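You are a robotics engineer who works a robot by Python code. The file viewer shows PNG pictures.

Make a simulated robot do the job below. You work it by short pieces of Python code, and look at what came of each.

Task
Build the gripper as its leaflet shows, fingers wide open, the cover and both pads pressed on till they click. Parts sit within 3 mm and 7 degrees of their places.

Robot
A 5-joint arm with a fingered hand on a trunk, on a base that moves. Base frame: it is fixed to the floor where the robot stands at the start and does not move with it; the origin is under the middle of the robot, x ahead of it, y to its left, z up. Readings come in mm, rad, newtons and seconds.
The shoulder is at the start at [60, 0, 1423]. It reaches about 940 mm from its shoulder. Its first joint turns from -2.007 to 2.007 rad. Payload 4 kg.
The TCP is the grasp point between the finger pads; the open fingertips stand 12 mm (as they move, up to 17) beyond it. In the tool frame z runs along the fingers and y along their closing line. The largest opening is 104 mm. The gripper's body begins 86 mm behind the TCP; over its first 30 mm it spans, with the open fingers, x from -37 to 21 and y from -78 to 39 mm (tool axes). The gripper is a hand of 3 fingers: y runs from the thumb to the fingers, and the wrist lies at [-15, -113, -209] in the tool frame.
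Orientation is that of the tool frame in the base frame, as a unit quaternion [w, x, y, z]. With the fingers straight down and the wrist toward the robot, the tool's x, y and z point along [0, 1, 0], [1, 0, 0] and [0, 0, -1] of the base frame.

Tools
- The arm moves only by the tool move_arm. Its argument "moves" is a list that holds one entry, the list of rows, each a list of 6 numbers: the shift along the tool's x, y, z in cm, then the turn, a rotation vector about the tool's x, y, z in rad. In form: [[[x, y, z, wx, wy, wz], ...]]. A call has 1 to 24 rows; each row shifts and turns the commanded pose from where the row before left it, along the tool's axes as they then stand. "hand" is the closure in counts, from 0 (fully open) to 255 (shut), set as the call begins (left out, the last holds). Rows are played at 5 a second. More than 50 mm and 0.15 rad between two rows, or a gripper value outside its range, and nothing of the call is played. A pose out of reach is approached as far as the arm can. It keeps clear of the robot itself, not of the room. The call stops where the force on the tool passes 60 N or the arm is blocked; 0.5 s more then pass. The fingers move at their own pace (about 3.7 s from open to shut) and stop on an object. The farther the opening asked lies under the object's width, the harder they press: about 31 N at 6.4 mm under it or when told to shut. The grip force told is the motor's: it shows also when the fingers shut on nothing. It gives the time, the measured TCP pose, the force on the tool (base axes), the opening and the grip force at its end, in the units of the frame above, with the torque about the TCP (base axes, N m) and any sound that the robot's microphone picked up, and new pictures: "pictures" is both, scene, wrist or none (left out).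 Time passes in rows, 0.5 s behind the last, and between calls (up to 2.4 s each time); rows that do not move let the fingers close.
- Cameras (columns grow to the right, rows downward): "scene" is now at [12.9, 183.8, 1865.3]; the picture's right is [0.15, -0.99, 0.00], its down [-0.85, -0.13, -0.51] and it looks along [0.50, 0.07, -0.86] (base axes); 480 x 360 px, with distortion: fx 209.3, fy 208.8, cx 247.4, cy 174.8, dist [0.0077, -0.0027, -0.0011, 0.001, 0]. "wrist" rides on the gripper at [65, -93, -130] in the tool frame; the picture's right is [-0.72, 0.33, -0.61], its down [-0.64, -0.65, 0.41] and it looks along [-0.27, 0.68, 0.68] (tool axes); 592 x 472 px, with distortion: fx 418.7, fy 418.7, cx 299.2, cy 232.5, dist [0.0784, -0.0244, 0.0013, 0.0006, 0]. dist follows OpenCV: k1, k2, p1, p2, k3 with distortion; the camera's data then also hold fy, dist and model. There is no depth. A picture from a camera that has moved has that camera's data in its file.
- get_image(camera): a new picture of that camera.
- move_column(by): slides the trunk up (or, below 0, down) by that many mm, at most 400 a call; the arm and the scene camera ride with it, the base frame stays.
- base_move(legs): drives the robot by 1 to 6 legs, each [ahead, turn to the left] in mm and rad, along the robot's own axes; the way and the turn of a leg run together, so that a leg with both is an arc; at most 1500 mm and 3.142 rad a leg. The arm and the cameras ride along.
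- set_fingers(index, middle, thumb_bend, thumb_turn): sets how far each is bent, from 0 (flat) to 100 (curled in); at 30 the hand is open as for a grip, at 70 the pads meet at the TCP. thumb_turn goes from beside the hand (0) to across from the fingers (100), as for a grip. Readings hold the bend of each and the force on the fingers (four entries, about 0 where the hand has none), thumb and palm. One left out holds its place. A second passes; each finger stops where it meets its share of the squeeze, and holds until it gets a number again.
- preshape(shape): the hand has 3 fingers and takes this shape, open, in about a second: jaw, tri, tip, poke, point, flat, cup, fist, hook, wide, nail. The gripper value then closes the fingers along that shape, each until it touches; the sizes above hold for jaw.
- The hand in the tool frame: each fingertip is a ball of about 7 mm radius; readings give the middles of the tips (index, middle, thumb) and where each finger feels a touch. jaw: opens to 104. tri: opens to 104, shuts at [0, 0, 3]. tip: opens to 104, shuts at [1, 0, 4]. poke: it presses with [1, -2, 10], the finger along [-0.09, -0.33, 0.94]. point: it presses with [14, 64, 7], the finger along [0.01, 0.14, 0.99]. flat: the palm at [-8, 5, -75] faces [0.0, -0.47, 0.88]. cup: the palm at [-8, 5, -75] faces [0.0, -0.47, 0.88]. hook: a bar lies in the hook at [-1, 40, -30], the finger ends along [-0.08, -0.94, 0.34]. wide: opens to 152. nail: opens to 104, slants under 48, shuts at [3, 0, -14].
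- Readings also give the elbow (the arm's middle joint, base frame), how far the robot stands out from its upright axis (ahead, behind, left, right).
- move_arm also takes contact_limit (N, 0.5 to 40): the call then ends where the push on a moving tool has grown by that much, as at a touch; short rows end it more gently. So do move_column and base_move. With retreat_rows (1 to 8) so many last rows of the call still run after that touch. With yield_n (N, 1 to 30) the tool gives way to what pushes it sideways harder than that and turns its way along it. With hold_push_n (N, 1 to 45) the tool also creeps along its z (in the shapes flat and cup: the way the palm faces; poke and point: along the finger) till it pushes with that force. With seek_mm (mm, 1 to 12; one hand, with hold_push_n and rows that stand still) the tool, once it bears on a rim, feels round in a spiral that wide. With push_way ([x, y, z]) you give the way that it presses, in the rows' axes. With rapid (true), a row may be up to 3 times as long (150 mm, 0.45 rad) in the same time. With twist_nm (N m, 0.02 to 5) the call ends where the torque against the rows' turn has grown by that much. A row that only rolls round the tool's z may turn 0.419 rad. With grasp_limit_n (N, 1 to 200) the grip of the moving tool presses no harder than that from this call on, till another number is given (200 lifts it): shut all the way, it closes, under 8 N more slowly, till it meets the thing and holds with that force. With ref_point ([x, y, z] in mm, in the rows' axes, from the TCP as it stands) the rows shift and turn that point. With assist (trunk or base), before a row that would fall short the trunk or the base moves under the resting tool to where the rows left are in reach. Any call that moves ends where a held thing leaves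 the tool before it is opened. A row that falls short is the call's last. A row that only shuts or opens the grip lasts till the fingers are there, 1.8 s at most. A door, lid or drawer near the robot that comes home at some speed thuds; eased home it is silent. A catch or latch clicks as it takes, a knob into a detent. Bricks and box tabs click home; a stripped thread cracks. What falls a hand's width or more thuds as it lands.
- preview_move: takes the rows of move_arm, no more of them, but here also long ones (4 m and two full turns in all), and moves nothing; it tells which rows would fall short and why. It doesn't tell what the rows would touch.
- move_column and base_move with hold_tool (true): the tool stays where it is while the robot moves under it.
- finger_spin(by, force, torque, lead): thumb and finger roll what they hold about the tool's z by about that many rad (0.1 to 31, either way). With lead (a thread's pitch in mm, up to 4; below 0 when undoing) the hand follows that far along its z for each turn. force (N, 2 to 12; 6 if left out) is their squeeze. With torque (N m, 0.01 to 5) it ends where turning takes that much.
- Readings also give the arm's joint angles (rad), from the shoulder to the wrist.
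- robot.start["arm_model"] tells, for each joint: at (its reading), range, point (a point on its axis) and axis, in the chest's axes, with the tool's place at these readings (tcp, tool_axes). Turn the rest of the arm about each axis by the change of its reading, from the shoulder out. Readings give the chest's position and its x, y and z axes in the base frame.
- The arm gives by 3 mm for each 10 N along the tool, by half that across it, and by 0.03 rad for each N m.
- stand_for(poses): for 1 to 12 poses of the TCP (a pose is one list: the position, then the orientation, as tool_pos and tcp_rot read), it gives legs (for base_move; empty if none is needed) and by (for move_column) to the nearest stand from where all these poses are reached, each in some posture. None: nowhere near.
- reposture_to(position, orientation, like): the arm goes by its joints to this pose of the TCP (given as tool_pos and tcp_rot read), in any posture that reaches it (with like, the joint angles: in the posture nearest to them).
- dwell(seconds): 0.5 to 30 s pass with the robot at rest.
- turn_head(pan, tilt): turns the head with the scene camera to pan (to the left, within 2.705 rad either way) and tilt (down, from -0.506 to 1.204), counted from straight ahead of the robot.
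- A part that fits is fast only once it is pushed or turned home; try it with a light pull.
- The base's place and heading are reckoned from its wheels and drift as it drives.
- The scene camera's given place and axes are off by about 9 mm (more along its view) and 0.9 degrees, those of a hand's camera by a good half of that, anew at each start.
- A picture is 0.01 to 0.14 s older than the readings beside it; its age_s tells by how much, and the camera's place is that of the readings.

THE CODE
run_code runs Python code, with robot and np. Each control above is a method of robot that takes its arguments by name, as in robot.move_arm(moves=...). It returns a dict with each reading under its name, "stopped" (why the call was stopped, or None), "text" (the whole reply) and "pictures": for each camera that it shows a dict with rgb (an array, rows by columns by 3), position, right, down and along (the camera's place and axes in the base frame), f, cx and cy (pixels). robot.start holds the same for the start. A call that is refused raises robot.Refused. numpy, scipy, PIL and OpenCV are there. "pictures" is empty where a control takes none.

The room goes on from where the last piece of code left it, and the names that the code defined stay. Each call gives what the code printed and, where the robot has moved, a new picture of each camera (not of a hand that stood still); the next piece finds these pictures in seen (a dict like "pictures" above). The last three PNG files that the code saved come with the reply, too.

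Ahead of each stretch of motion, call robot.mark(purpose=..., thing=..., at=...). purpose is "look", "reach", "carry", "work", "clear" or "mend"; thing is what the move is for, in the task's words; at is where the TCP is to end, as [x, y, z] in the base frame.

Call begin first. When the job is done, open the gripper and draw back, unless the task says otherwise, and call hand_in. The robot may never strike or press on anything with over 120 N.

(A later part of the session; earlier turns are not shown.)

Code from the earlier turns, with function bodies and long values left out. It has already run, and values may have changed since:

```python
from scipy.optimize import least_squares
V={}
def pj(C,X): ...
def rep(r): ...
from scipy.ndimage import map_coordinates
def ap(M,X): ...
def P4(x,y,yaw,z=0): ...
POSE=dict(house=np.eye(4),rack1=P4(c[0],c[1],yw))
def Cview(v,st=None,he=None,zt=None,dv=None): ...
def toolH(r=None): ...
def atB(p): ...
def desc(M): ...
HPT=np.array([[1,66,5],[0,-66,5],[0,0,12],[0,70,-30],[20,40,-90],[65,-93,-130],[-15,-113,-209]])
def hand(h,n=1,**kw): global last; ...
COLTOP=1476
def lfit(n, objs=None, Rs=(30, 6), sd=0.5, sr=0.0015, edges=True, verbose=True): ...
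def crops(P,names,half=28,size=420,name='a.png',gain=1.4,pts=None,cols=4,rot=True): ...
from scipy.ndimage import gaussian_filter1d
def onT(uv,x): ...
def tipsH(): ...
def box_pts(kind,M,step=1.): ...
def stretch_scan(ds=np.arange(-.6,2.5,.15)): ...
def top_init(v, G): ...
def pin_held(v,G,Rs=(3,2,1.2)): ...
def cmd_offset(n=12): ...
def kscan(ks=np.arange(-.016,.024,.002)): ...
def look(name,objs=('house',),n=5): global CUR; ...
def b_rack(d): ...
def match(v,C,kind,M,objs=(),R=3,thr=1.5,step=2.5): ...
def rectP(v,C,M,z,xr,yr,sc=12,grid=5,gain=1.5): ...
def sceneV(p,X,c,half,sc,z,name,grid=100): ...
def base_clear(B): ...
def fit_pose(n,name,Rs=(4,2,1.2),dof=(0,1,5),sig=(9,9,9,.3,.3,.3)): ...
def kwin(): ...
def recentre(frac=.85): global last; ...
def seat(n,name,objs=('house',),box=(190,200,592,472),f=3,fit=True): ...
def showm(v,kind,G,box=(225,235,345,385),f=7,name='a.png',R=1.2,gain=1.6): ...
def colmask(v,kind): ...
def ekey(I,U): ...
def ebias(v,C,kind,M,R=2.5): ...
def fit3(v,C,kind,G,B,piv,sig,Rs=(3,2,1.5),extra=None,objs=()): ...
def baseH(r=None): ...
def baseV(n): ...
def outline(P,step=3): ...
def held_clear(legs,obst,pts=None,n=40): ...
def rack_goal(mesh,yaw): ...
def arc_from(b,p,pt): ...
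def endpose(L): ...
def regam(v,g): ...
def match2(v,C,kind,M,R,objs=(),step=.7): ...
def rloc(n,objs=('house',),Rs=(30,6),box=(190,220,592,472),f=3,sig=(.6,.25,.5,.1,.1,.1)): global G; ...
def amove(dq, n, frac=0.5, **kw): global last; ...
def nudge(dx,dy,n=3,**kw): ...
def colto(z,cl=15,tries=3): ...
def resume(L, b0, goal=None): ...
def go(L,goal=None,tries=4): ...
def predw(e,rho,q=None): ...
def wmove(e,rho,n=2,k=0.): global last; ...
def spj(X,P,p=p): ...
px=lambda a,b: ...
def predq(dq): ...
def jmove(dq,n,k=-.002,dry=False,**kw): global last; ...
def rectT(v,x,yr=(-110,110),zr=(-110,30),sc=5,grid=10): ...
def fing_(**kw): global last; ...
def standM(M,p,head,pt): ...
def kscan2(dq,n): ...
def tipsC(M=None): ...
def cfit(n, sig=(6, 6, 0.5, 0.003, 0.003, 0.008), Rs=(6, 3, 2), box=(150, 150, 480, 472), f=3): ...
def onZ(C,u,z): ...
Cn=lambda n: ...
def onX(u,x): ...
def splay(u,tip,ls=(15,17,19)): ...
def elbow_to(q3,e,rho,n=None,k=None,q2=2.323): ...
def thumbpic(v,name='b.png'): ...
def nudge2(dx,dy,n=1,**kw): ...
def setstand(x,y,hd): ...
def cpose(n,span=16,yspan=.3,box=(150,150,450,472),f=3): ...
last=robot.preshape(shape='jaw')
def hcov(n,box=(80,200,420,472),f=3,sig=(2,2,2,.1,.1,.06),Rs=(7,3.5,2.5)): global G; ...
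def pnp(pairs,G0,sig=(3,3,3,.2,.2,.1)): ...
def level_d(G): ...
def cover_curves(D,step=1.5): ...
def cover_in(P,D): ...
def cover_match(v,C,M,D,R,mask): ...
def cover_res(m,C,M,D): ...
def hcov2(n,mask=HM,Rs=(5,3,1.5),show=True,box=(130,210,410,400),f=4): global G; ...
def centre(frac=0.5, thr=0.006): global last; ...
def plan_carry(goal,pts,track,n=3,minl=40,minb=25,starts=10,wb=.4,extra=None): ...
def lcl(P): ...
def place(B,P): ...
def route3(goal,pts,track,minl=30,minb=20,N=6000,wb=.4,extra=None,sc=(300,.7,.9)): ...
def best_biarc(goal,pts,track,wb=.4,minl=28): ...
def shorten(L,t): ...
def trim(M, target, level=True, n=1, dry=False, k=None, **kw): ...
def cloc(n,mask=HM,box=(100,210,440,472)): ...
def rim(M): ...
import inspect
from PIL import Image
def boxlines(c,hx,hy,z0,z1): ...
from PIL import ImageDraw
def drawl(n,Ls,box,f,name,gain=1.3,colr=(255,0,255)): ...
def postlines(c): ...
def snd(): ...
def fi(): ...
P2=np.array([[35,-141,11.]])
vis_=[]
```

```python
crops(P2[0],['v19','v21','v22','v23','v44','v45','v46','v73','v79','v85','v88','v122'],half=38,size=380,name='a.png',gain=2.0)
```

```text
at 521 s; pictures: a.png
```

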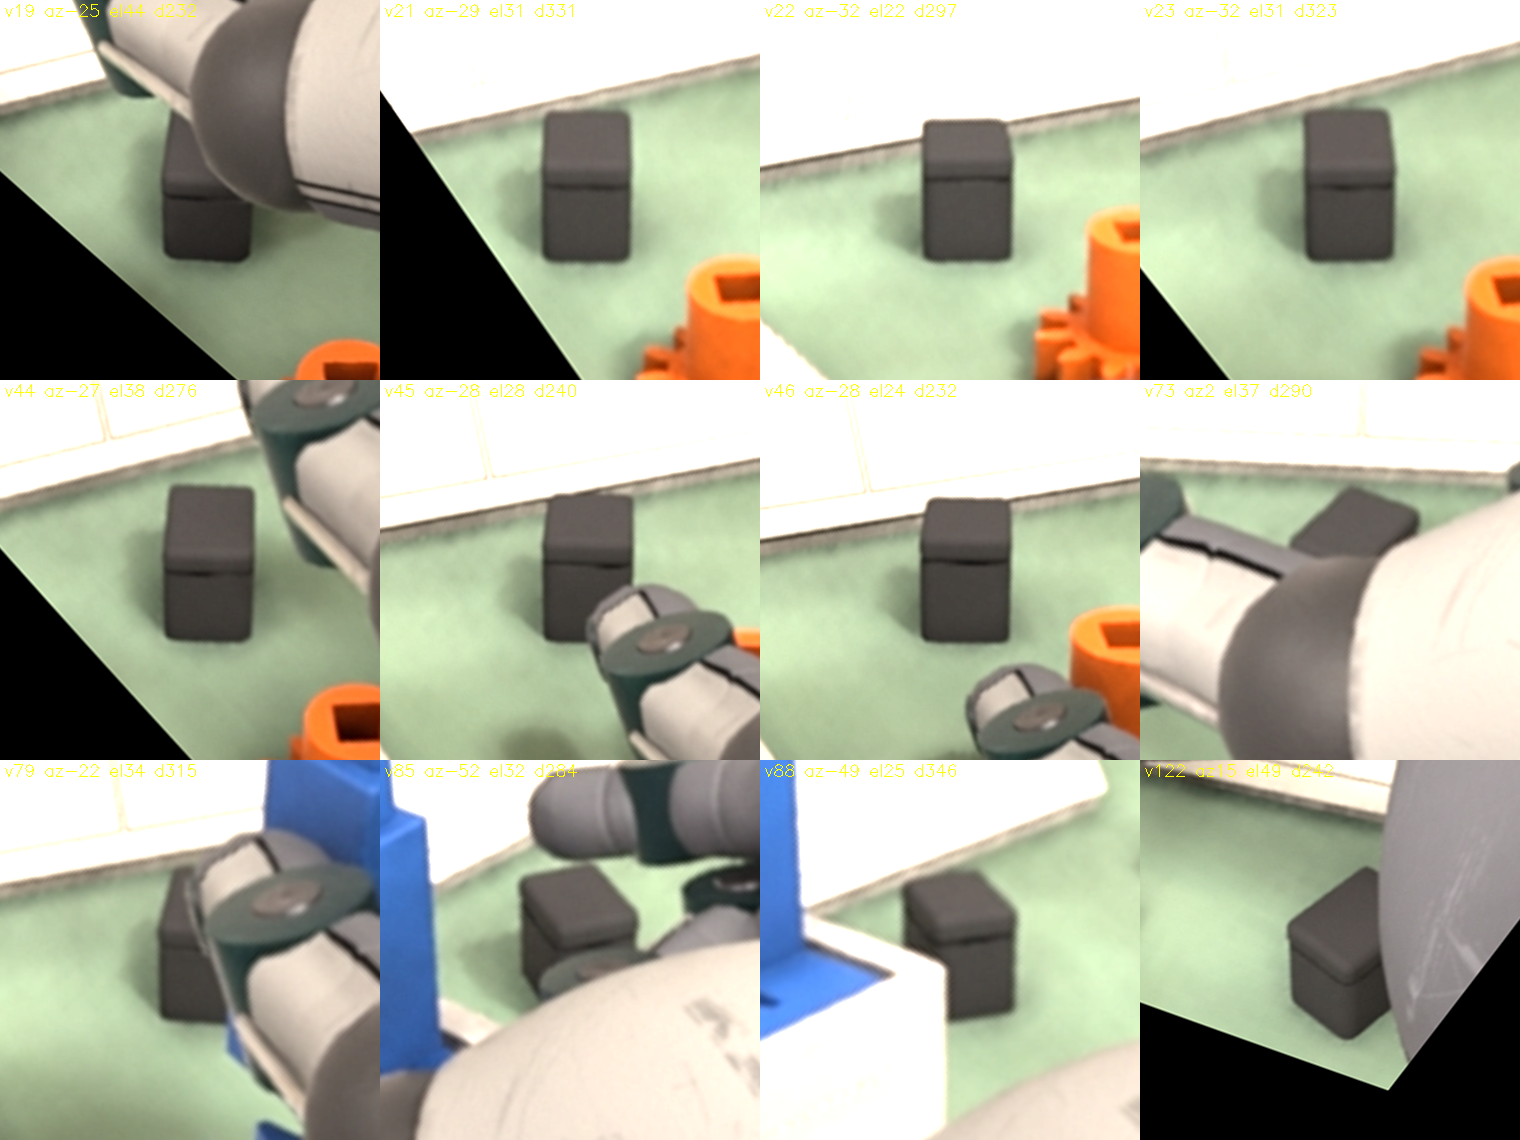

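```python
POSE['cover']=P4(0,0,0,53.0)
from scipy.spatial import ConvexHull
def pj2(C,X):
    u=pj(C,X); u=u[0] if isinstance(u,tuple) else u
    return u[:,:2]
_th=np.linspace(0,2*np.pi,24,endpoint=False)
def padhull(C,M,D):
    a,b,h,r,ov_=D
    cs=[[sx*(a-r),sy*(b-r),r] for sx in(-1,1) for sy in(-1,1)]+[[sx*(a+ov_-r),sy*(b-r),h-r] for sx in(-1,1) for sy in(-1,1)]
    cs=ap(M,np.array(cs)); P=[]
    for c in cs:
        d=c-C[:3,3]; d/=np.linalg.norm(d); e1=np.cross(d,[0,0,1.]); e1/=np.linalg.norm(e1); e2=np.cross(d,e1)
        P.append(c+r*(np.outer(np.cos(_th),e1)+np.outer(np.sin(_th),e2)))
    U=pj2(C,np.vstack(P)); hl=ConvexHull(U)
    return U[hl.vertices],hl.equations
def padedges(n,M,D,R=3,step=1.2,thr=0.55,keep=None):
    v=V[n]; C=Cview(v); U,E=padhull(C,M,D)
    g=v['w']['rgb'].astype(float); g=g.max(2)*0.5+g.mean(2)*0.5
    Uc=np.vstack([U,U[:1]]); s=np.r_[0,np.cumsum(np.linalg.norm(np.diff(Uc,axis=0),axis=1))]
    ss=np.arange(0,s[-1],step); P=np.c_[np.interp(ss,s,Uc[:,0]),np.interp(ss,s,Uc[:,1])]
    N=E[np.argmax(P@E[:,:2].T+E[:,2],1),:2]
    t=np.arange(-R-2.5,R+2.51,0.25); out=[]
    for p,nn in zip(P,N):
        if keep is not None and not keep(p): continue
        Q=p+np.outer(t,nn)
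        if Q.min()<1 or Q[:,0].max()>590 or Q[:,1].max()>470: continue
        pr=map_coordinates(g,[Q[:,1],Q[:,0]],order=1); d=np.gradient(gaussian_filter1d(pr,2))
        i=10+np.argmax(d[10:-10]); lo=pr[i-10:i-5].mean(); hi=pr[i+6:i+11].mean()
        if lo>95 or lo>thr*hi+12 or i in(10,len(t)-11): continue
        den=d[i-1]-2*d[i]+d[i+1]; o=0.5*(d[i-1]-d[i+1])/den if den<0 else 0
        out.append(p+nn*(t[i]+0.25*o))
    return np.array(out).reshape(-1,2)
def padres(n,M,D,P):
    U,E=padhull(Cview(V[n]),M,D); return (P@E[:,:2].T+E[:,2]).max(1)
def padshow(items,name='a.png',half=34,size=380,gain=1.8,cols=4):
    ims=[]
    for n,M,D,P in items:
        C=Cview(V[n]); U,E=padhull(C,M,D); c=(U.min(0)+U.max(0))/2; hf=max(half,(U.max(0)-U.min(0)).max()*0.75)
        box=(int(c[0]-hf),int(c[1]-hf),int(c[0]-hf)+int(2*hf),int(c[1]-hf)+int(2*hf)); f=size/int(2*hf)
        im=Image.fromarray(np.clip(V[n]['w']['rgb'].astype(float)*gain,0,255).astype(np.uint8)).crop(box).resize((size,size),Image.BICUBIC); d=ImageDraw.Draw(im)
        tr=lambda u:((u[0]+.5-box[0])*f,(u[1]+.5-box[1])*f)
        d.line([tr(u) for u in np.vstack([U,U[:1]])],fill=(255,0,255))
        if P is not None:
            for p in P: x,y=tr(p); d.ellipse([x-1,y-1,x+1,y+1],fill=(255,255,0))
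        d.text((3,3),n,fill=(255,0,0)); ims.append(im)
    cols=min(cols,len(ims)); W=Image.new('RGB',(cols*size,((len(ims)+cols-1)//cols)*size))
    for i,im in enumerate(ims): W.paste(im,((i%cols)*size,(i//cols)*size))
    W.save(name)
print(np.round(P4(1,2,0.5,3),2))
DP=np.array([11.5,8.5,22.2,1.5,0.])
Mp2=P4(34,-144.5,np.radians(-29),-0.9)
ns=['v21','v22','v23','v44','v46','v85','v88','v122']
padshow([(n,Mp2,DP,padedges(n,Mp2,DP,4)) for n in ns])
P1=np.array([[-82.7,111.9,11.]]); vis_=[]
for n,v in V.items():
    try:
        C=Cview(v); u=pj2(C,P1); d=(np.linalg.inv(C)@np.r_[P1[0],1])[2]
        if d>50 and 10<u[0,0]<582 and 10<u[0,1]<462: vis_.append((n,int(d),int(np.degrees(np.arctan2(*(P1[0]-C[:3,3])[1::-1])))))
    except Exception as e: pass
print(vis_)
```

```text
[[ 0.88 -0.48  0.    1.  ]
 [ 0.48  0.88  0.    2.  ]
 [ 0.    0.    1.    3.  ]
 [ 0.    0.    0.    1.  ]]
[('v1', 296, 16), ('v3', 285, 16), ('v12', 179, 94), ('v58', 320, -56), ('v59', 334, -58), ('v60', 308, -58), ('v61', 309, -58), ('v62', 334, -57), ('v63', 315, 46), ('v64', 329, 39), ('v65', 197, 54)]
at 521 s; pictures: a.png
```

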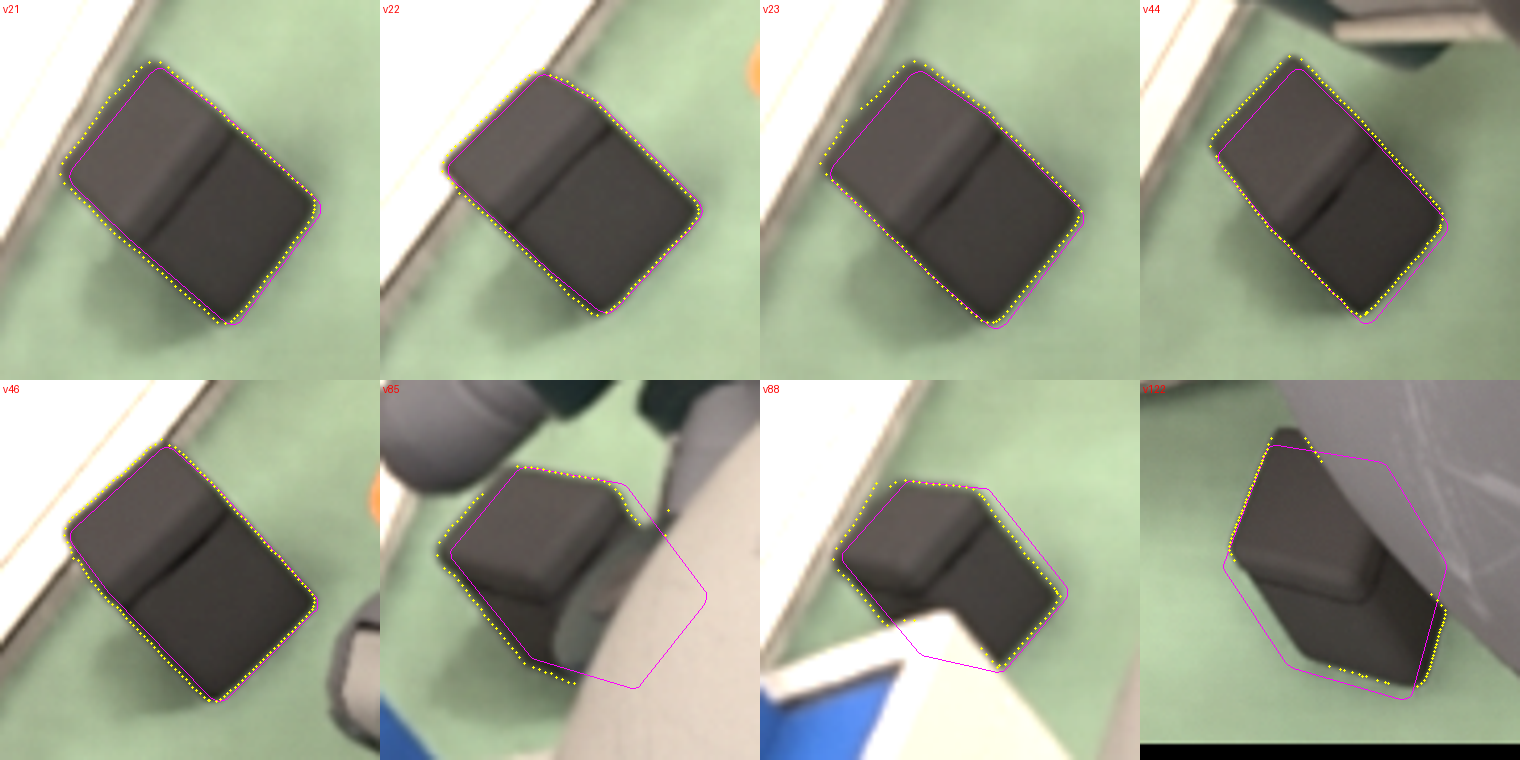

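```python
ns2=['v21','v22','v23','v44','v46','v85','v88','v122']; ns1=['v1','v3','v12','v58','v60','v63','v64','v65']
x=np.r_[36,-145.5,np.radians(-29), -82.7,111.9,np.radians(5), DP, np.zeros(2*16)]
def unp(x,i):
    n=(ns2+ns1)[i]; b=x[:3] if i<8 else x[3:6]; C=Cview(V[n])
    M=P4(b[0],b[1],b[2],-0.9); M[:3,3]+=C[:3,:2]@x[11+2*i:13+2*i]
    return n,M,x[6:11]
for R in (4,2,1.2):
    Es=[padedges(*unp(x,i),R) for i in range(16)]
    def res(x):
        r=[padres(*unp(x,i),Es[i])/0.3 for i in range(16) if len(Es[i])]
        return np.concatenate(r+[x[11:]/0.35])
    s=least_squares(res,x,loss='cauchy'); x=s.x
    print(np.round(x[:2],1),np.degrees(x[2]).round(1),np.round(x[3:5],1),np.degrees(x[5]).round(1),np.round(x[6:11],2),np.abs(x[11:]).max().round(2),np.median(np.abs(s.fun))*0.3)
xpad=x.copy()
padshow([(*unp(x,i),Es[i]) for i in (3,4,6,7,8,9,10,11,12,13,14,15)],half=26)
```

```text
[  34.9 -146.5] -29.9 [-81.7 111.3] 5.1 [11.24  8.85 24.2   2.2   0.47] 3.3 0.13767731473156175
[  34.8 -146.8] -29.9 [-81.7 111.3] 5.1 [11.26  8.85 24.21  2.22  0.47] 3.57 0.12522280503166883
[  35.2 -146.7] -29.9 [-81.5 111.4] 5.1 [11.19  8.86 24.14  2.14  0.53] 3.32 0.11921749065515996
at 521 s; pictures: a.png
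```

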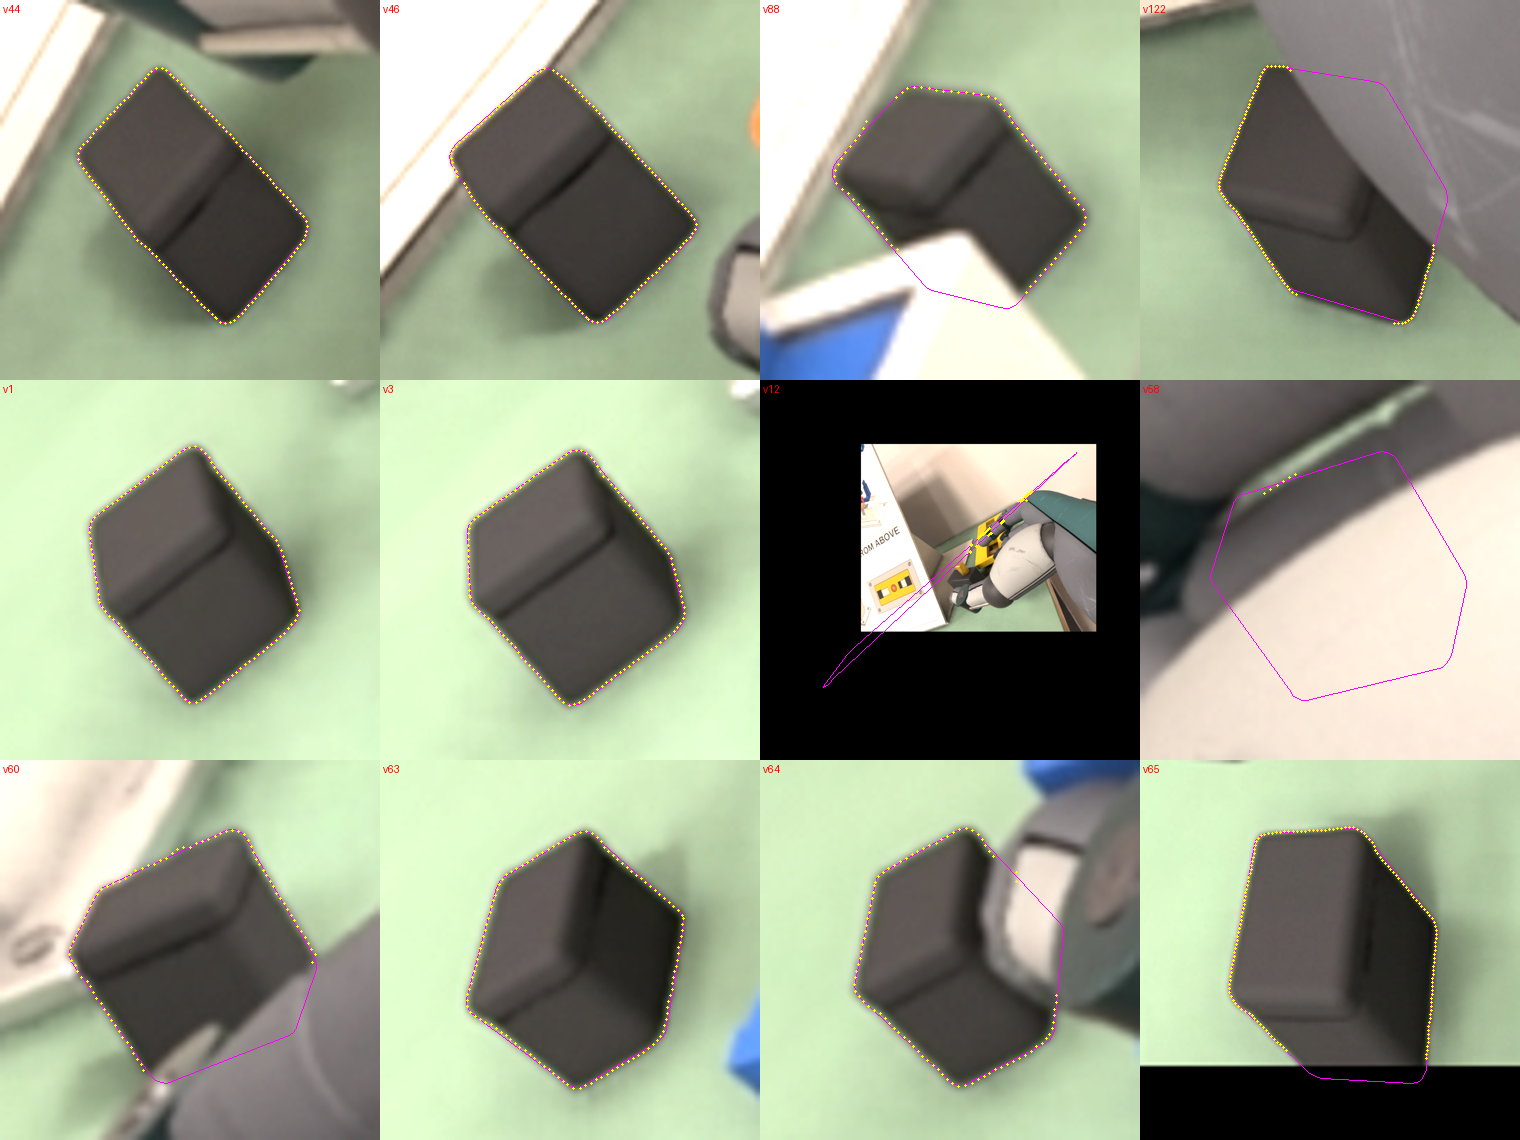

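```python
use=[0,1,2,3,4,5,6,7,8,9,12,13,14,15]
for R in (1.5,1.2):
    Es={i:padedges(*unp(x,i),R) for i in use}
    def res(x):
        r=[padres(*unp(x,i),Es[i])/0.3 for i in use]
        return np.concatenate(r+[x[11:]/0.6,[x[10]/0.002]*40])
    x[10]=0; s=least_squares(res,x,loss='soft_l1'); x=s.x
    print(np.round(x[:2],1),np.degrees(x[2]).round(1),np.round(x[3:5],1),np.degrees(x[5]).round(1),np.round(x[6:11],2),np.median(np.abs(s.fun))*0.3)
print(np.round(x[11:].reshape(-1,2)[use],1).tolist())
xpad=x.copy(); DP=x[6:11].copy(); DP[4]=0; Mp2=P4(x[0],x[1],x[2],-0.9); Mp1=P4(x[3],x[4],x[5],-0.9)
seen_=set()
for n,v in V.items():
    r=v['r']
    try:
        if r.get('shape')=='tip':
            key=round(r['grip_width']/2)
            if key in seen_: continue
            seen_.add(key); print(n,r['grip_width'],r['grasp_force'],r['fingertips'],r.get('touch'))
    except Exception as e: print(n,e); break
print(last.keys())
```

```text
[  35.  -146.8] -29.9 [-81.7 111.2] 5.2 [11.53  8.85 24.08  2.17  0.  ] 0.12633665002411476
[  35.  -146.7] -29.9 [-81.7 111.3] 5.2 [11.53  8.85 24.08  2.16  0.  ] 0.1285007821989268
[[-0.6, 1.9], [-0.5, 2.0], [-0.4, 1.4], [-0.4, 1.2], [-0.6, 1.9], [-0.9, 2.1], [-0.9, 2.2], [-0.2, -0.2], [-0.2, 1.3], [-0.2, 1.3], [-0.0, 1.9], [0.2, 0.8], [0.2, 0.9], [-0.2, 0.1]]
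v2 103.3 0.1 [[1.3, 57.5, 2.8], [-9.9, -4.7, -44.9], [-0.4, -58.1, 1.9]] None
v9 57.1 0.1 [[1.3, 35.6, 3.7], [-8.7, -3.8, -47.3], [-0.1, -36.5, 2.7]] None
v13 48.3 0.0 [[-0.1, 30.4, 4.1], [-8.7, -3.8, -47.3], [-0.5, -31.3, 2.9]] None
v15 15.4 5.5 [[1.2, 12.9, 3.8], [-8.9, -2.6, -53.2], [0.0, -17.7, 3.3]] [[1.2, 9.5, 5.0], None, [-0.2, -11.9, 2.0]]
v18 43.1 0.1 [[-0.2, 28.6, 3.6], [-9.1, -3.8, -47.2], [0.5, -30.1, 3.0]] None
v23 4.3 12.1 [[1.6, 5.8, 5.7], [-9.3, -2.3, -58.5], [0.7, -15.2, 3.4]] [[1.0, 1.2, 4.4], None, [0.7, -10.0, 3.4]]
v27 63.5 0.1 [[-0.7, 38.6, 4.7], [-8.5, -2.8, -47.0], [-0.3, -40.0, 3.0]] None
v32 67.2 0.1 [[0.1, 40.8, 4.4], [-9.8, -4.6, -46.8], [1.0, -42.4, 3.8]] None
v33 32.5 12.1 [[-0.4, 23.9, 4.0], [-8.1, -1.9, -58.6], [-1.3, -26.5, 2.7]] [[-0.4, 18.2, 3.8], None, [-1.2, -21.7, 2.8]]
v34 34.0 11.9 [[-0.5, 23.7, 4.1], [-8.1, -1.9, -58.6], [0.3, -27.2, 3.0]] [[-0.2, 19.3, 3.6], None, [0.0, -20.5, 2.4]]
v43 53.8 0.1 [[0.5, 33.6, 3.8], [-8.9, -4.0, -46.8], [0.6, -35.1, 3.1]] None
v44 28.4 0.1 [[-0.2, 21.0, 4.1], [-8.9, -4.0, -46.8], [0.1, -22.0, 3.9]] None
v49 14.6 11.9 [[-0.6, 14.0, 2.9], [-8.3, -2.2, -59.5], [0.0, -12.7, 3.2]] [[0.0, 10.1, 3.3], None, [0.1, -8.0, 2.5]]
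v56 38.7 0.0 [[0.2, 26.3, 3.7], [-8.8, -4.3, -44.8], [0.3, -25.8, 3.3]] [None, [-16.3, 8.4, -27.8], None]
v71 61.0 0.0 [[-1.1, 39.5, 3.9], [-7.6, -2.5, -48.3], [0.6, -38.5, 3.3]] None
v72 61.2 0.0 [[-1.1, 39.5, 3.9], [-7.6, -2.5, -48.3], [0.6, -38.5, 3.3]] None
v77 5.3 11.6 [[1.9, 5.7, 4.4], [-7.3, -2.8, -53.9], [0.4, -15.6, 3.2]] [[2.4, 2.0, 3.6], None, [0.0, -10.2, 3.1]]
v85 66.2 0.1 [[-0.9, 37.7, 4.1], [-9.3, -3.4, -47.4], [0.0, -40.2, 3.4]] None
dict_keys(['stopped', 'text', 't', 'tool_pos', 'tcp_rot', 'ft_force', 'wrist_torque', 'grip_width', 'grasp_force', 'shape', 'bend', 'finger forces', 'fingertips', 'joint angles', 'elbow', 'trunk travel left (down, up)', 'robot x, y, heading', 'stands out', 'chest position', 'chest axes', 'head pan, tilt', 'stops so far', 'pictures'])
at 521 s; pictures: none, as the robot has not moved
```

```python
PCp=np.array([0.2,-1.0,3.6])
Mw=predw(30,0); print(type(Mw)); Mw_=Mw[0] if isinstance(Mw,tuple) else Mw
print(Mw if isinstance(Mw,tuple) else '', desc(Mw_) if np.shape(Mw_)==(4,4) else Mw)
print(np.round(HPT,0).tolist())
```

```text
<class 'tuple'>
(array([[ -0.014,   1.   ,  -0.024, -24.002],
       [  0.5  ,   0.028,   0.866, -32.83 ],
       [  0.866,  -0.   ,  -0.5  ,  32.528],
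       [  0.   ,   0.   ,   0.   ,   1.   ]]), array([ 0.398, -0.115])) xyz [-24.  -32.8  32.5] head 91.6 e 30.0 rho -0.0
[[1, 66, 5], [0, -66, 5], [0, 0, 12], [0, 70, -30], [20, 40, -90], [65, -93, -130], [-15, -113, -209]]
at 521 s; pictures: none, as the robot has not moved
```

```python
def myStand(M,p,head_deg,pt):
    b=baseH(); B=P4(b[0],b[1],b[2]); L=np.linalg.inv(B)@M
    h=np.arctan2(L[1,2],L[0,2]); th=np.radians(head_deg)-h; q=(L@np.r_[pt,1])[:2]
    c,s=np.cos(th),np.sin(th)
    return np.array([p[0]-(c*q[0]-s*q[1]),p[1]-(s*q[0]+c*q[1]),th])
pad2=np.array([35.7,-145.3])
print(myStand(Mw_,pad2,64,PCp), standM(Mw_,pad2,np.radians(64),PCp), baseH())
for hd in (58,64,70,75):
    g=myStand(Mw_,pad2,hd,PCp)
    print(hd,np.round(g,2))
    r=best_biarc(g,HPT,(0,0,0)); print(r)
```

```text
[-582.758 -390.449   -0.842] [-430.188  -69.938   -1.964] [-459.7   -533.331   -0.361]
58 [-605.   -324.46   -0.95]
[[-141.254, -0.929], [-121.553, 0.343]] leaf -2 via [ 128. -484.  127.] base 77
[[-141.254   -0.929]
 [-121.553    0.343]]
64 [-582.76 -390.45   -0.84]
[[-74.328, -0.701], [-117.291, 0.22]] leaf -7 via [ 159. -382.  127.] base 77
[[ -74.328   -0.701]
 [-117.291    0.22 ]]
70 [-553.75 -453.75   -0.74]
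[[127.029, 0.082], [-247.791, -0.459]] leaf 30 via [ 65. -24. 127.] base -5
[[ 127.029    0.082]
 [-247.791   -0.459]]
75 [-524.62 -503.95   -0.65]
[[-72.44, -0.133], [1.143, -0.156]] leaf 41 via [-13. -53. 127.] base 77
[[-72.44   -0.133]
 [  1.143  -0.156]]
at 521 s; pictures: none, as the robot has not moved
```

```python
for hd in (62,65,68,71):
    g=myStand(Mw_,pad2,hd,PCp)
    print(hd,np.round(g,2))
    r=route3(g,HPT,(0,0,0)); print(np.round(r,3) if r is not None else None)
```

```text
62 [-590.94 -368.72   -0.88]
858 [[-238.522, -0.841], [-186.107, -0.081], [199.225, 0.406]] slack 0 via [[-12.0, -19.0], [60.0, -182.0], [58.0, -361.0], [26.0, -301.0], [-4.0, -240.0], [30.0, -194.0], [53.0, -142.0]]
858 [[-238.522, -0.841], [-186.123, -0.082], [199.238, 0.406]] slack 0 via [[-12.0, -19.0], [60.0, -182.0], [58.0, -361.0], [26.0, -301.0], [-4.0, -241.0], [30.0, -194.0], [53.0, -142.0]]
[[-238.522   -0.841]
 [-186.107   -0.081]
 [ 199.225    0.406]]
65 [-578.39 -401.21   -0.82]
787 [[-212.107, -0.746], [-189.421, -0.107], [212.893, 0.389]] slack 0 via [[-12.0, -19.0], [55.0, -162.0], [65.0, -321.0], [27.0, -271.0], [-7.0, -220.0], [27.0, -184.0], [52.0, -142.0]]
787 [[-212.107, -0.746], [-189.427, -0.107], [212.898, 0.389]] slack 0 via [[-12.0, -19.0], [55.0, -162.0], [65.0, -321.0], [27.0, -271.0], [-7.0, -220.0], [27.0, -184.0], [52.0, -142.0]]
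[[-212.107   -0.746]
 [-189.421   -0.107]
 [ 212.893    0.389]]
68 [-564.15 -432.99   -0.77]
694 [[-190.904, -0.67], [-155.612, -0.069], [194.386, 0.327]] slack 0 via [[-12.0, -19.0], [50.0, -147.0], [67.0, -288.0], [32.0, -244.0], [-1.0, -199.0], [28.0, -172.0], [52.0, -141.0]]
703 [[-212.107, -0.746], [-90.67, 0.074], [150.61, 0.26]] slack 0 via [[-12.0, -19.0], [55.0, -162.0], [65.0, -321.0], [40.0, -256.0], [14.0, -191.0], [35.0, -167.0], [52.0, -141.0]]
[[-190.904   -0.67 ]
 [-155.612   -0.069]
 [ 194.386    0.327]]
71 [-548.27 -463.99   -0.72]
247 [[40.249, 0.036], [-0.0, -0.115], [-151.698, -0.28]] slack 0 via [[-12.0, -19.0], [-2.0, -18.0], [7.0, -17.0], [37.0, -42.0], [66.0, -70.0], [61.0, -105.0], [52.0, -140.0]]
260 [[55.836, -0.044], [-129.012, -0.261], [-38.565, -0.055]] slack 0 via [[-12.0, -19.0], [25.0, -39.0], [62.0, -60.0], [65.0, -96.0], [63.0, -132.0], [58.0, -136.0], [52.0, -140.0]]
[[  40.249    0.036]
 [  -0.      -0.115]
 [-151.698   -0.28 ]]
at 521 s; pictures: none, as the robot has not moved
```

```python
HPt=np.array([[1,38,5],[0,-38,5],[0,0,12],[0,52,-30],[20,42,-90],[65,-93,-130],[-15,-113,-209]])
for hd in (66,67,68,69,70):
    g=myStand(Mw_,pad2,hd,PCp)
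    print(hd,np.round(g,2))
    r=best_biarc(g,HPt,(0,0,0))
```

```text
66 [-573.83 -411.88   -0.81]
[[272.473, 0.273], [-429.519, -0.72]] leaf 14 via [ 98.  23. 127.] base -74
67 [-569.08 -422.48   -0.79]
[[250.988, 0.265], [-398.796, -0.694]] leaf 26 via [ 82.  24. 127.] base -68
68 [-564.15 -432.99   -0.77]
[[207.064, 0.194], [-346.182, -0.606]] leaf 29 via [ 80.   4. 127.] base -47
69 [-559.04 -443.42   -0.75]
[[154.353, 0.099], [-284.714, -0.493]] leaf 29 via [ 82. -24. 127.] base -20
70 [-553.75 -453.75   -0.74]
[[99.34, -0.003], [-220.644, -0.373]] leaf 29 via [ 83. -56. 127.] base 11
at 521 s; pictures: none, as the robot has not moved
```

```python
g=myStand(Mw_,pad2,71,PCp)
L=best_biarc(g,HPt,(0,0,0))
robot.mark(purpose="reach", thing="pad", at=list(map(float,atB([35,-148,19]))))
last=robot.preshape(shape='tip'); rep(last)
hand(135,1,grasp_limit_n=12)
go(L,g)
print(desc(toolH()), baseH(), g)
look('v139',('house',)); lfit('v139',Rs=(30,6))
print(baseH(), ap(predw(30,0)[0],PCp[None]))
```

```text
[[34.382, -0.139], [-146.415, -0.221]] leaf 28 via [  86. -100.  127.] base 48
t 521.7 tcp [540.9, 324.7, 929.0] q [-1.243  2.318  0.318 -1.052  1.351] col 1475.3 F [0.2, -0.3, 0.6] w 102.5 0.2 []
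t 523.3 tcp [540.9, 324.7, 929.0] q [-1.243  2.318  0.318 -1.052  1.351] col 1475.3 F [1.2, 0.0, 0.2] w 48.6 0.0 ['mean force: [0.23, -0.07, 0.19]']
   [[0.1, 31.5, 4.0], [-8.5, -3.9, -47.5], [0.8, -31.7, 3.2]] [0.1, 0.0, 0.0, 0.0, 0.0, 0.1]
q2 2.318 win (np.float64(0.0), np.float64(0.008))
t 525.2 tcp [559.5, 320.5, 929.8] q [-1.243  2.316  0.321 -1.056  1.351] col 1475.6 F [0.3, -0.5, -0.6] w 48.0 0.0 ["stopped in leg 1: the robot was blocked (arm near the robot's body); the commanded pose is now the measured one"]
  base want [-548.317 -464.082   -0.72 ] odom [-454.868 -535.069   -0.381] xyz [  4.  -29.2 129. ] head 87.1 e 8.1 rho 9.7
vx leaf 64 0.05 [] dv [-1.1 -0.2  0.2] xyz [  3.8 -30.4 127.9] head 87.1 e 8.2 rho 9.6 shift [-0.2 -1.2 -0.8]
resume [[32.482, -0.122], [-149.554, -0.216]] [47. 21.]
q2 2.316 win (np.float64(0.006), np.float64(0.012))
t 525.5 tcp [559.4, 320.6, 929.8] q [-1.243  2.316  0.321 -1.056  1.351] col 1476.1 F [-0.8, 0.0, -0.4] w 48.0 0.1 []
t 527.8 tcp [645.4, 249.9, 928.5] q [-1.243  2.334  0.288 -1.038  1.351] col 1476.0 F [-0.3, 0.3, 0.8] w 48.0 0.0 []
  base want [-549.297 -464.245   -0.72 ] odom [-549.067 -464.582   -0.709] xyz [  48.2 -133.7  128. ] head 68.4 e 8.3 rho 9.6
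xyz [  48.2 -133.7  128. ] head 68.4 e 8.3 rho 9.6 [-549.067 -464.582   -0.709] [-548.272 -463.993   -0.72 ]
v139 leaf 123 0.05 [] dv [-0.5 -0.1  0.1] xyz [  50.9 -136.4  127.4] head 67.9 e 8.2 rho 9.6 shift [ 2.7 -2.8 -7.8]
[-548.94  -462.652   -0.716] [[  34.668 -141.979   30.904]]
at 528 s; pictures: scene, wrist
```

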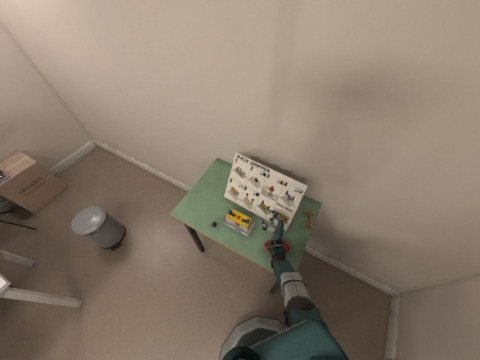

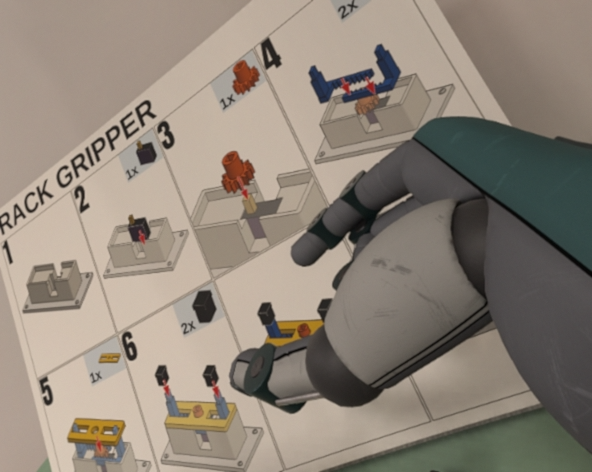

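```python
centre()
print(ap(predw(29.5,0)[0],PCp[None]))
wmove(29.5,0,4,0.)
print(desc(toolH()), ap(toolH(),PCp[None]))
look('v140',('house',)); lfit('v140',Rs=(20,5))
print(ap(toolH(),PCp[None]))
padshow([('v140',Mp2,DP,padedges('v140',Mp2,DP,4))],size=800)
```

```text
q2 2.334 win (np.float64(-0.016), np.float64(0.014))
t 528.2 tcp [645.9, 249.7, 928.3] q [-1.243  2.334  0.288 -1.038  1.351] col 1475.6 F [0.5, 0.3, -0.3] w 48.0 0.0 []
[[  35.736 -142.687   32.508]]
preview refuses [1, 2, 3]
xyz [  51.4 -137.5  127.5] head 67.9 e 8.3 rho 9.6 [[  51.842 -133.835  127.013]]
v140 leaf 118 0.04 [] dv [-0.4 -0.1  0.1] xyz [  51.4 -137.   127.1] head 67.9 e 8.2 rho 9.6 shift [ 0.   0.5 -0.2]
[[  51.846 -133.31   127.013]]
at 528 s; pictures: scene, wrist, a.png
```

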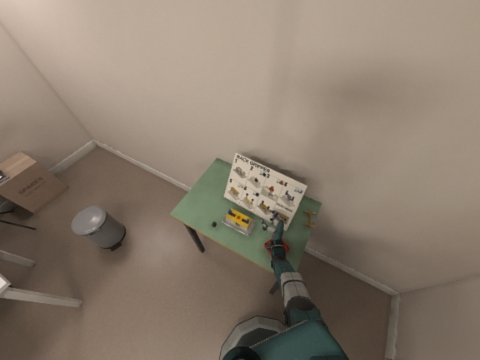

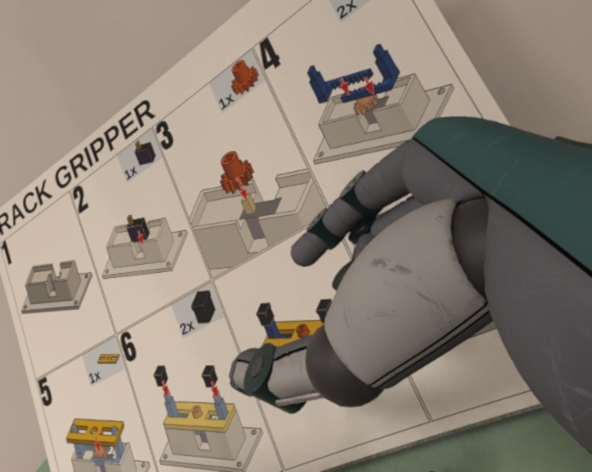

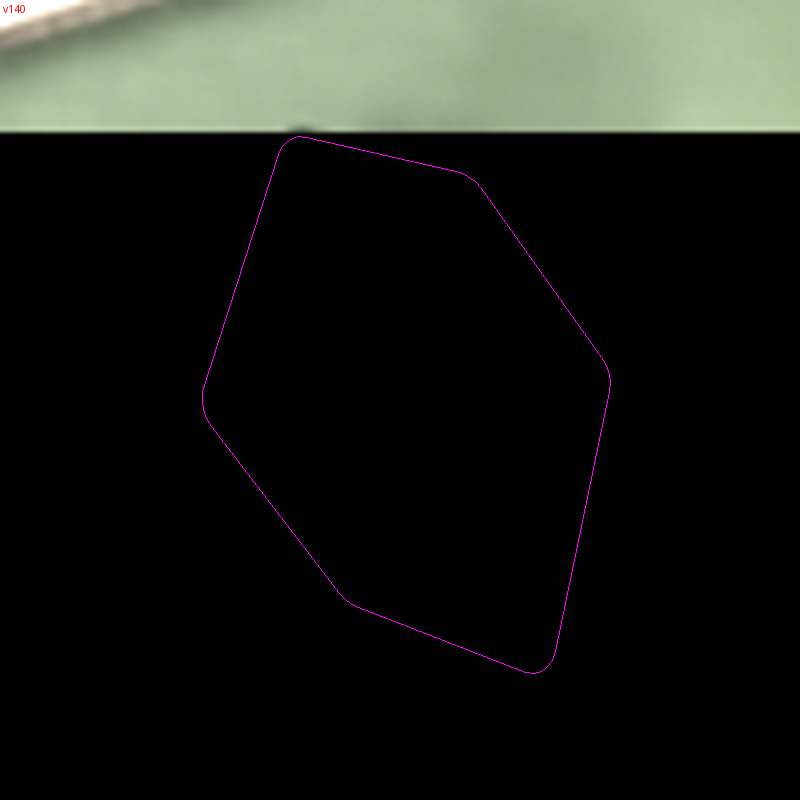

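```python
d45=predw(29.5,0)[1]
for dq2,dq3 in ((0,0),(-0.01,0.022),(-0.015,0.03)):
    for n in (3,4,6):
        dq=[0,dq2,dq3,d45[0]-dq2-dq3,d45[1]]
        print(dq2,n,np.round(ap(predq(dq),PCp[None]),1),kscan2(dq,n))
```

```text
3 ............|............
0 3 [[  35.7 -142.2   32.1]] None
4 ............|.ooooooooooo
0 4 [[  35.7 -142.2   32.1]] 0.007000000000000017
6 ............|..oooooooo..
0 6 [[  35.7 -142.2   32.1]] 0.006500000000000016
3 ............|............
-0.01 3 [[  35.  -142.6   31.8]] None
4 ............|....o....ooo
-0.01 4 [[  35.  -142.6   31.8]] 0.01050000000000002
6 ............|.....ooooooo
-0.01 6 [[  35.  -142.6   31.8]] 0.009000000000000018
3 ............|............
-0.015 3 [[  35.3 -142.4   32.3]] None
4 ............|............
-0.015 4 [[  35.3 -142.4   32.3]] None
6 ............|......ooo...
-0.015 6 [[  35.3 -142.4   32.3]] 0.008000000000000018
at 528 s; pictures: scene, wrist
```

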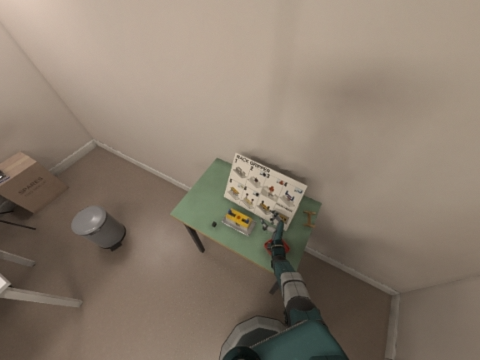

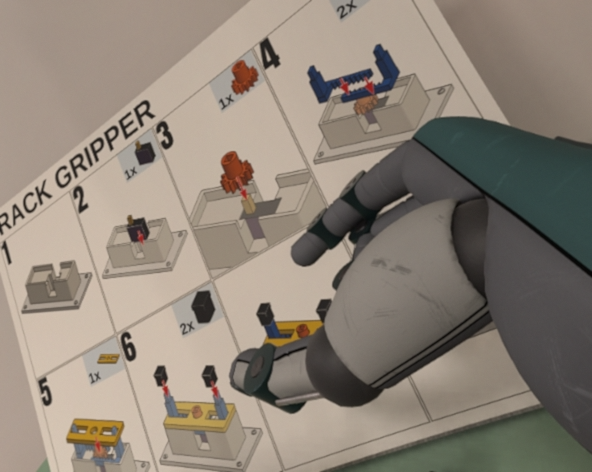

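```python
d45=predw(29.3,0)[1]
dq=[0,0,0.008,d45[0]-0.008,d45[1]]
print(np.round(ap(predq(dq),PCp[None]),1),kscan2(dq,4))
jmove(dq,4,k=0.003)
print(desc(toolH()), ap(toolH(),PCp[None]))
look('v140',('house',)); lfit('v140',Rs=(20,5))
print(ap(toolH(),PCp[None]))
padshow([('v140',Mp2,DP,padedges('v140',Mp2,DP,4))],size=800)
```

```text
4 ............|oo....oooooo
[[  34.  -143.2   31.1]] 0.008500000000000018
preview refuses [2]
xyz [  51.4 -137.   127.5] head 67.9 e 8.3 rho 9.6 [[  51.846 -133.31   127.013]]
v140 leaf 118 0.04 [] dv [-0.4 -0.1  0.1] xyz [  51.4 -137.   127.1] head 67.9 e 8.2 rho 9.6 shift [ 0. -0.  0.]
[[  51.848 -133.311  127.013]]
at 528 s; pictures: scene, wrist, a.png
```

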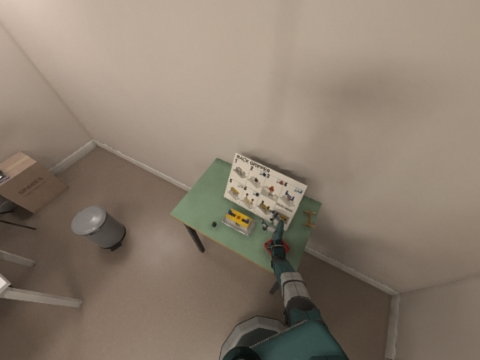

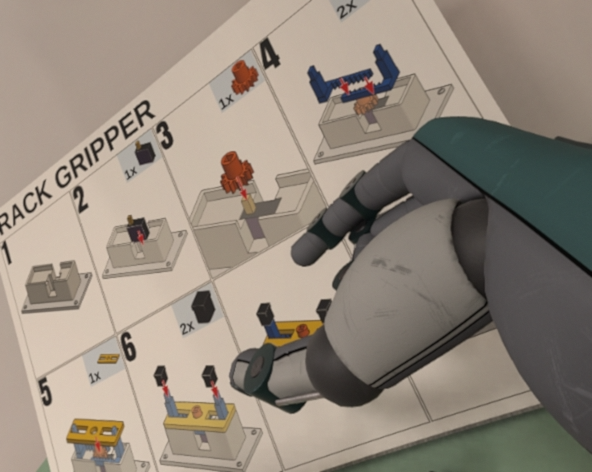

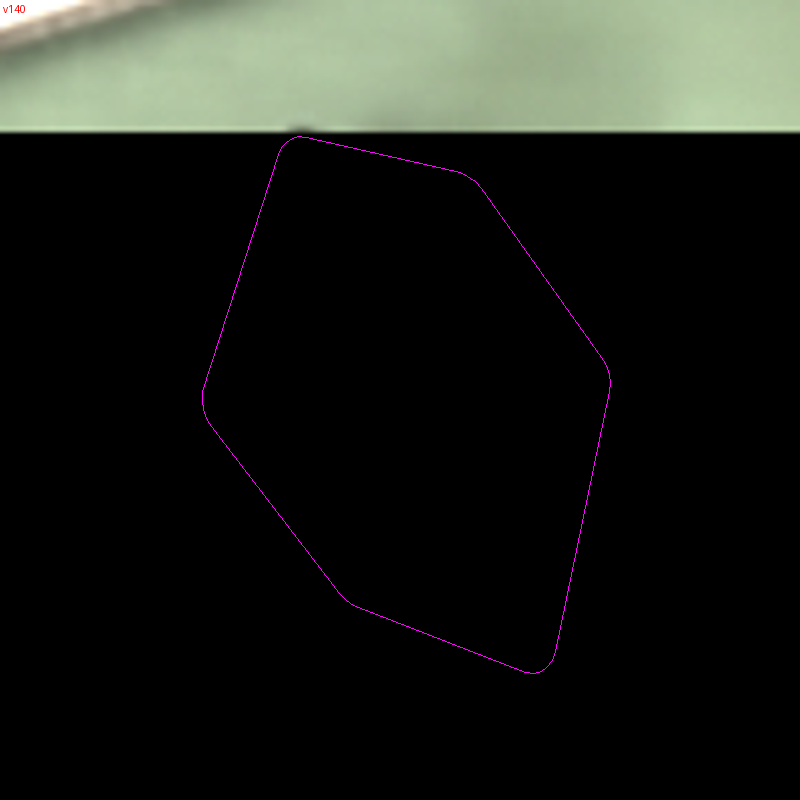

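```python
import io,contextlib
def kopts(dq,n):
    b=io.StringIO()
    with contextlib.redirect_stdout(b): kscan2(dq,n)
    s=b.getvalue().strip().split()[-1]
    return s,[ (i-12)*0.001 for i,c in enumerate(s) if c not in '.|']
def jm(dq,ns,kmax=0.0055,dry=False,**kw):
    best=None
    for n in ns:
        s,ks=kopts(dq,n); print(n,s)
        for k in ks:
            inner=sum(any(abs(k+d-k2)<1e-6 for k2 in ks) for d in(-.001,.001))
            c=abs(k)+0.0015*(2-inner)+0.0002*n
            if abs(k)<=kmax and (best is None or c<best[0]): best=(c,n,k)
    print('choice',best)
    if best and not dry: jmove(dq,best[1],k=best[2],**kw); return True
    return False
d45=predw(29.5,0)[1]; dq=[0,0,0,d45[0],d45[1]]
if jm(dq,(4,5,6)):
    print(desc(toolH()), ap(toolH(),PCp[None]))
    look('v140',('house',)); lfit('v140',Rs=(20,5))
    print(ap(toolH(),PCp[None]))
    padshow([('v140',Mp2,DP,padedges('v140',Mp2,DP,4))],size=800)
```

```text
4 ............|.ooooooooooo
5 ............|.ooooooooooo
6 ............|..oooooooo..
choice (0.0038, 4, 0.003)
t 529.4 tcp [635.0, 233.2, 835.9] q [-1.243  2.321  0.314 -0.665  1.243] col 1475.6 F [-1.2, -0.1, 0.2] w 48.0 0.0 []
xyz [  35.8 -146.    35. ] head 71.0 e 29.3 rho 0.2
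xyz [  35.8 -146.    35. ] head 71.0 e 29.3 rho 0.2 [[  35.937 -142.617   33.449]]
v140 leaf 51 0.07 [('house', 30, 0.26)] dv [-0.8 -0.   0.4] xyz [  35.1 -145.9   34.2] head 71.1 e 29.2 rho 0.2 shift [-0.7  0.1  2.3]
[[  35.239 -142.507   33.449]]
at 529 s; pictures: scene, wrist, a.png
```

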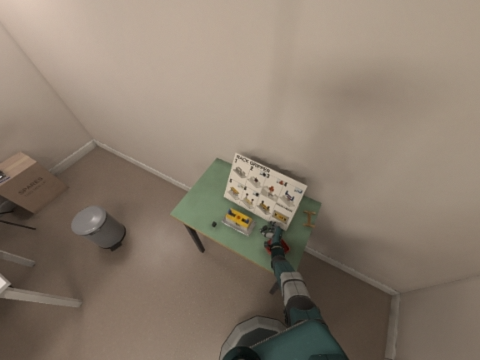

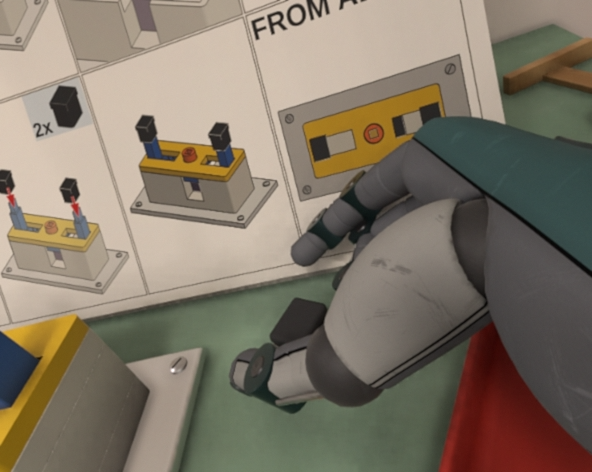

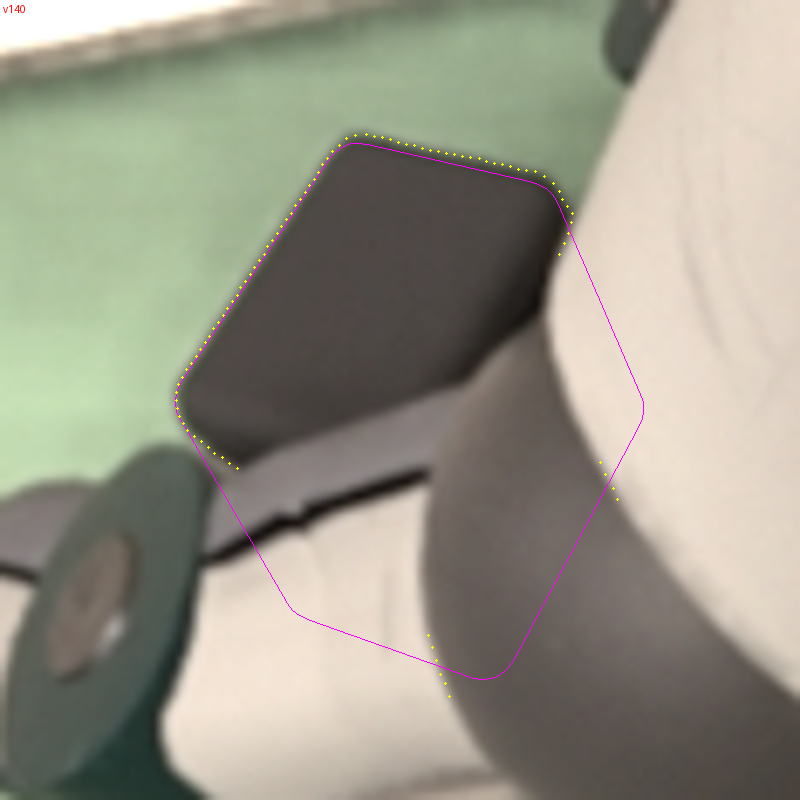

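```python
pad2=np.array([35.8,-146.8])
for e in (30.8,31.2,31.6):
    print(e,np.round(ap(predw(e,0)[0],PCp[None]),1))
d45=predw(31.3,0)[1]; dq=[0,0,0,d45[0],d45[1]]
if jm(dq,(1,2)):
    p=ap(toolH(),PCp[None])[0]; print(desc(toolH()),p)
    colto(last['chest position'][2]-(p[2]-16.0),2.5)
    print(desc(toolH()), ap(toolH(),PCp[None])); fi()
    look('v141',('house',)); lfit('v141',Rs=(12,4))
    print(ap(toolH(),PCp[None]))
    padshow([('v141',Mp2,DP,padedges('v141',Mp2,DP,3))],size=800)
```

```text
30.8 [[  33.2 -143.7   28.4]]
31.2 [[  32.7 -143.9   27.1]]
31.6 [[  32.2 -144.2   25.8]]
1 .....oooooooOoooooooooooo
2 ............|...ooooooooo
choice (0.0002, 1, 0.0)
t 529.9 tcp [634.5, 231.5, 828.3] q [-1.243  2.318  0.321 -0.639  1.218] col 1475.6 F [-0.1, -0.1, -0.2] w 48.0 0.0 []
xyz [  32.1 -147.4   27.4] head 71.7 e 31.4 rho 0.0
xyz [  32.1 -147.4   27.4] head 71.7 e 31.4 rho 0.0 [  32.165 -144.066   25.695]
q2 2.318 win (np.float64(-0.01), np.float64(0.02))
t 531.3 tcp [634.3, 232.6, 819.2] q [-1.243  2.314  0.326 -0.639  1.218] col 1465.0 F [0.2, -0.3, 0.4] w 48.0 0.1 []
xyz [  32.8 -145.7   17.1] head 71.7 e 31.5 rho -0.0 [[  32.848 -142.334   15.347]]
['ft_force: [0.2, -0.3, 0.4]', 'wrist_torque: [0.02, 0.03, 0.02]', 'bend: [51.0, 93.0, 51.0, 100.0]', 'finger forces: [0.0, 0.0, 0.0, 0.0, 0.0, 0.0]', 'fingertips: [[0.1, 31.5, 4.0], [-9.3, -4.3, -46.2], [0.8, -31.7, 3.2]]']
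v141 leaf 46 0.07 [('house', 21, 0.26)] dv [ 0.4 -0.  -0.3] xyz [  33.5 -146.5   17.5] head 71.7 e 31.4 rho 0.0 shift [ 0.7 -0.9 -1.1]
[[  33.573 -143.205   15.347]]
at 531 s; pictures: scene, wrist, a.png
```

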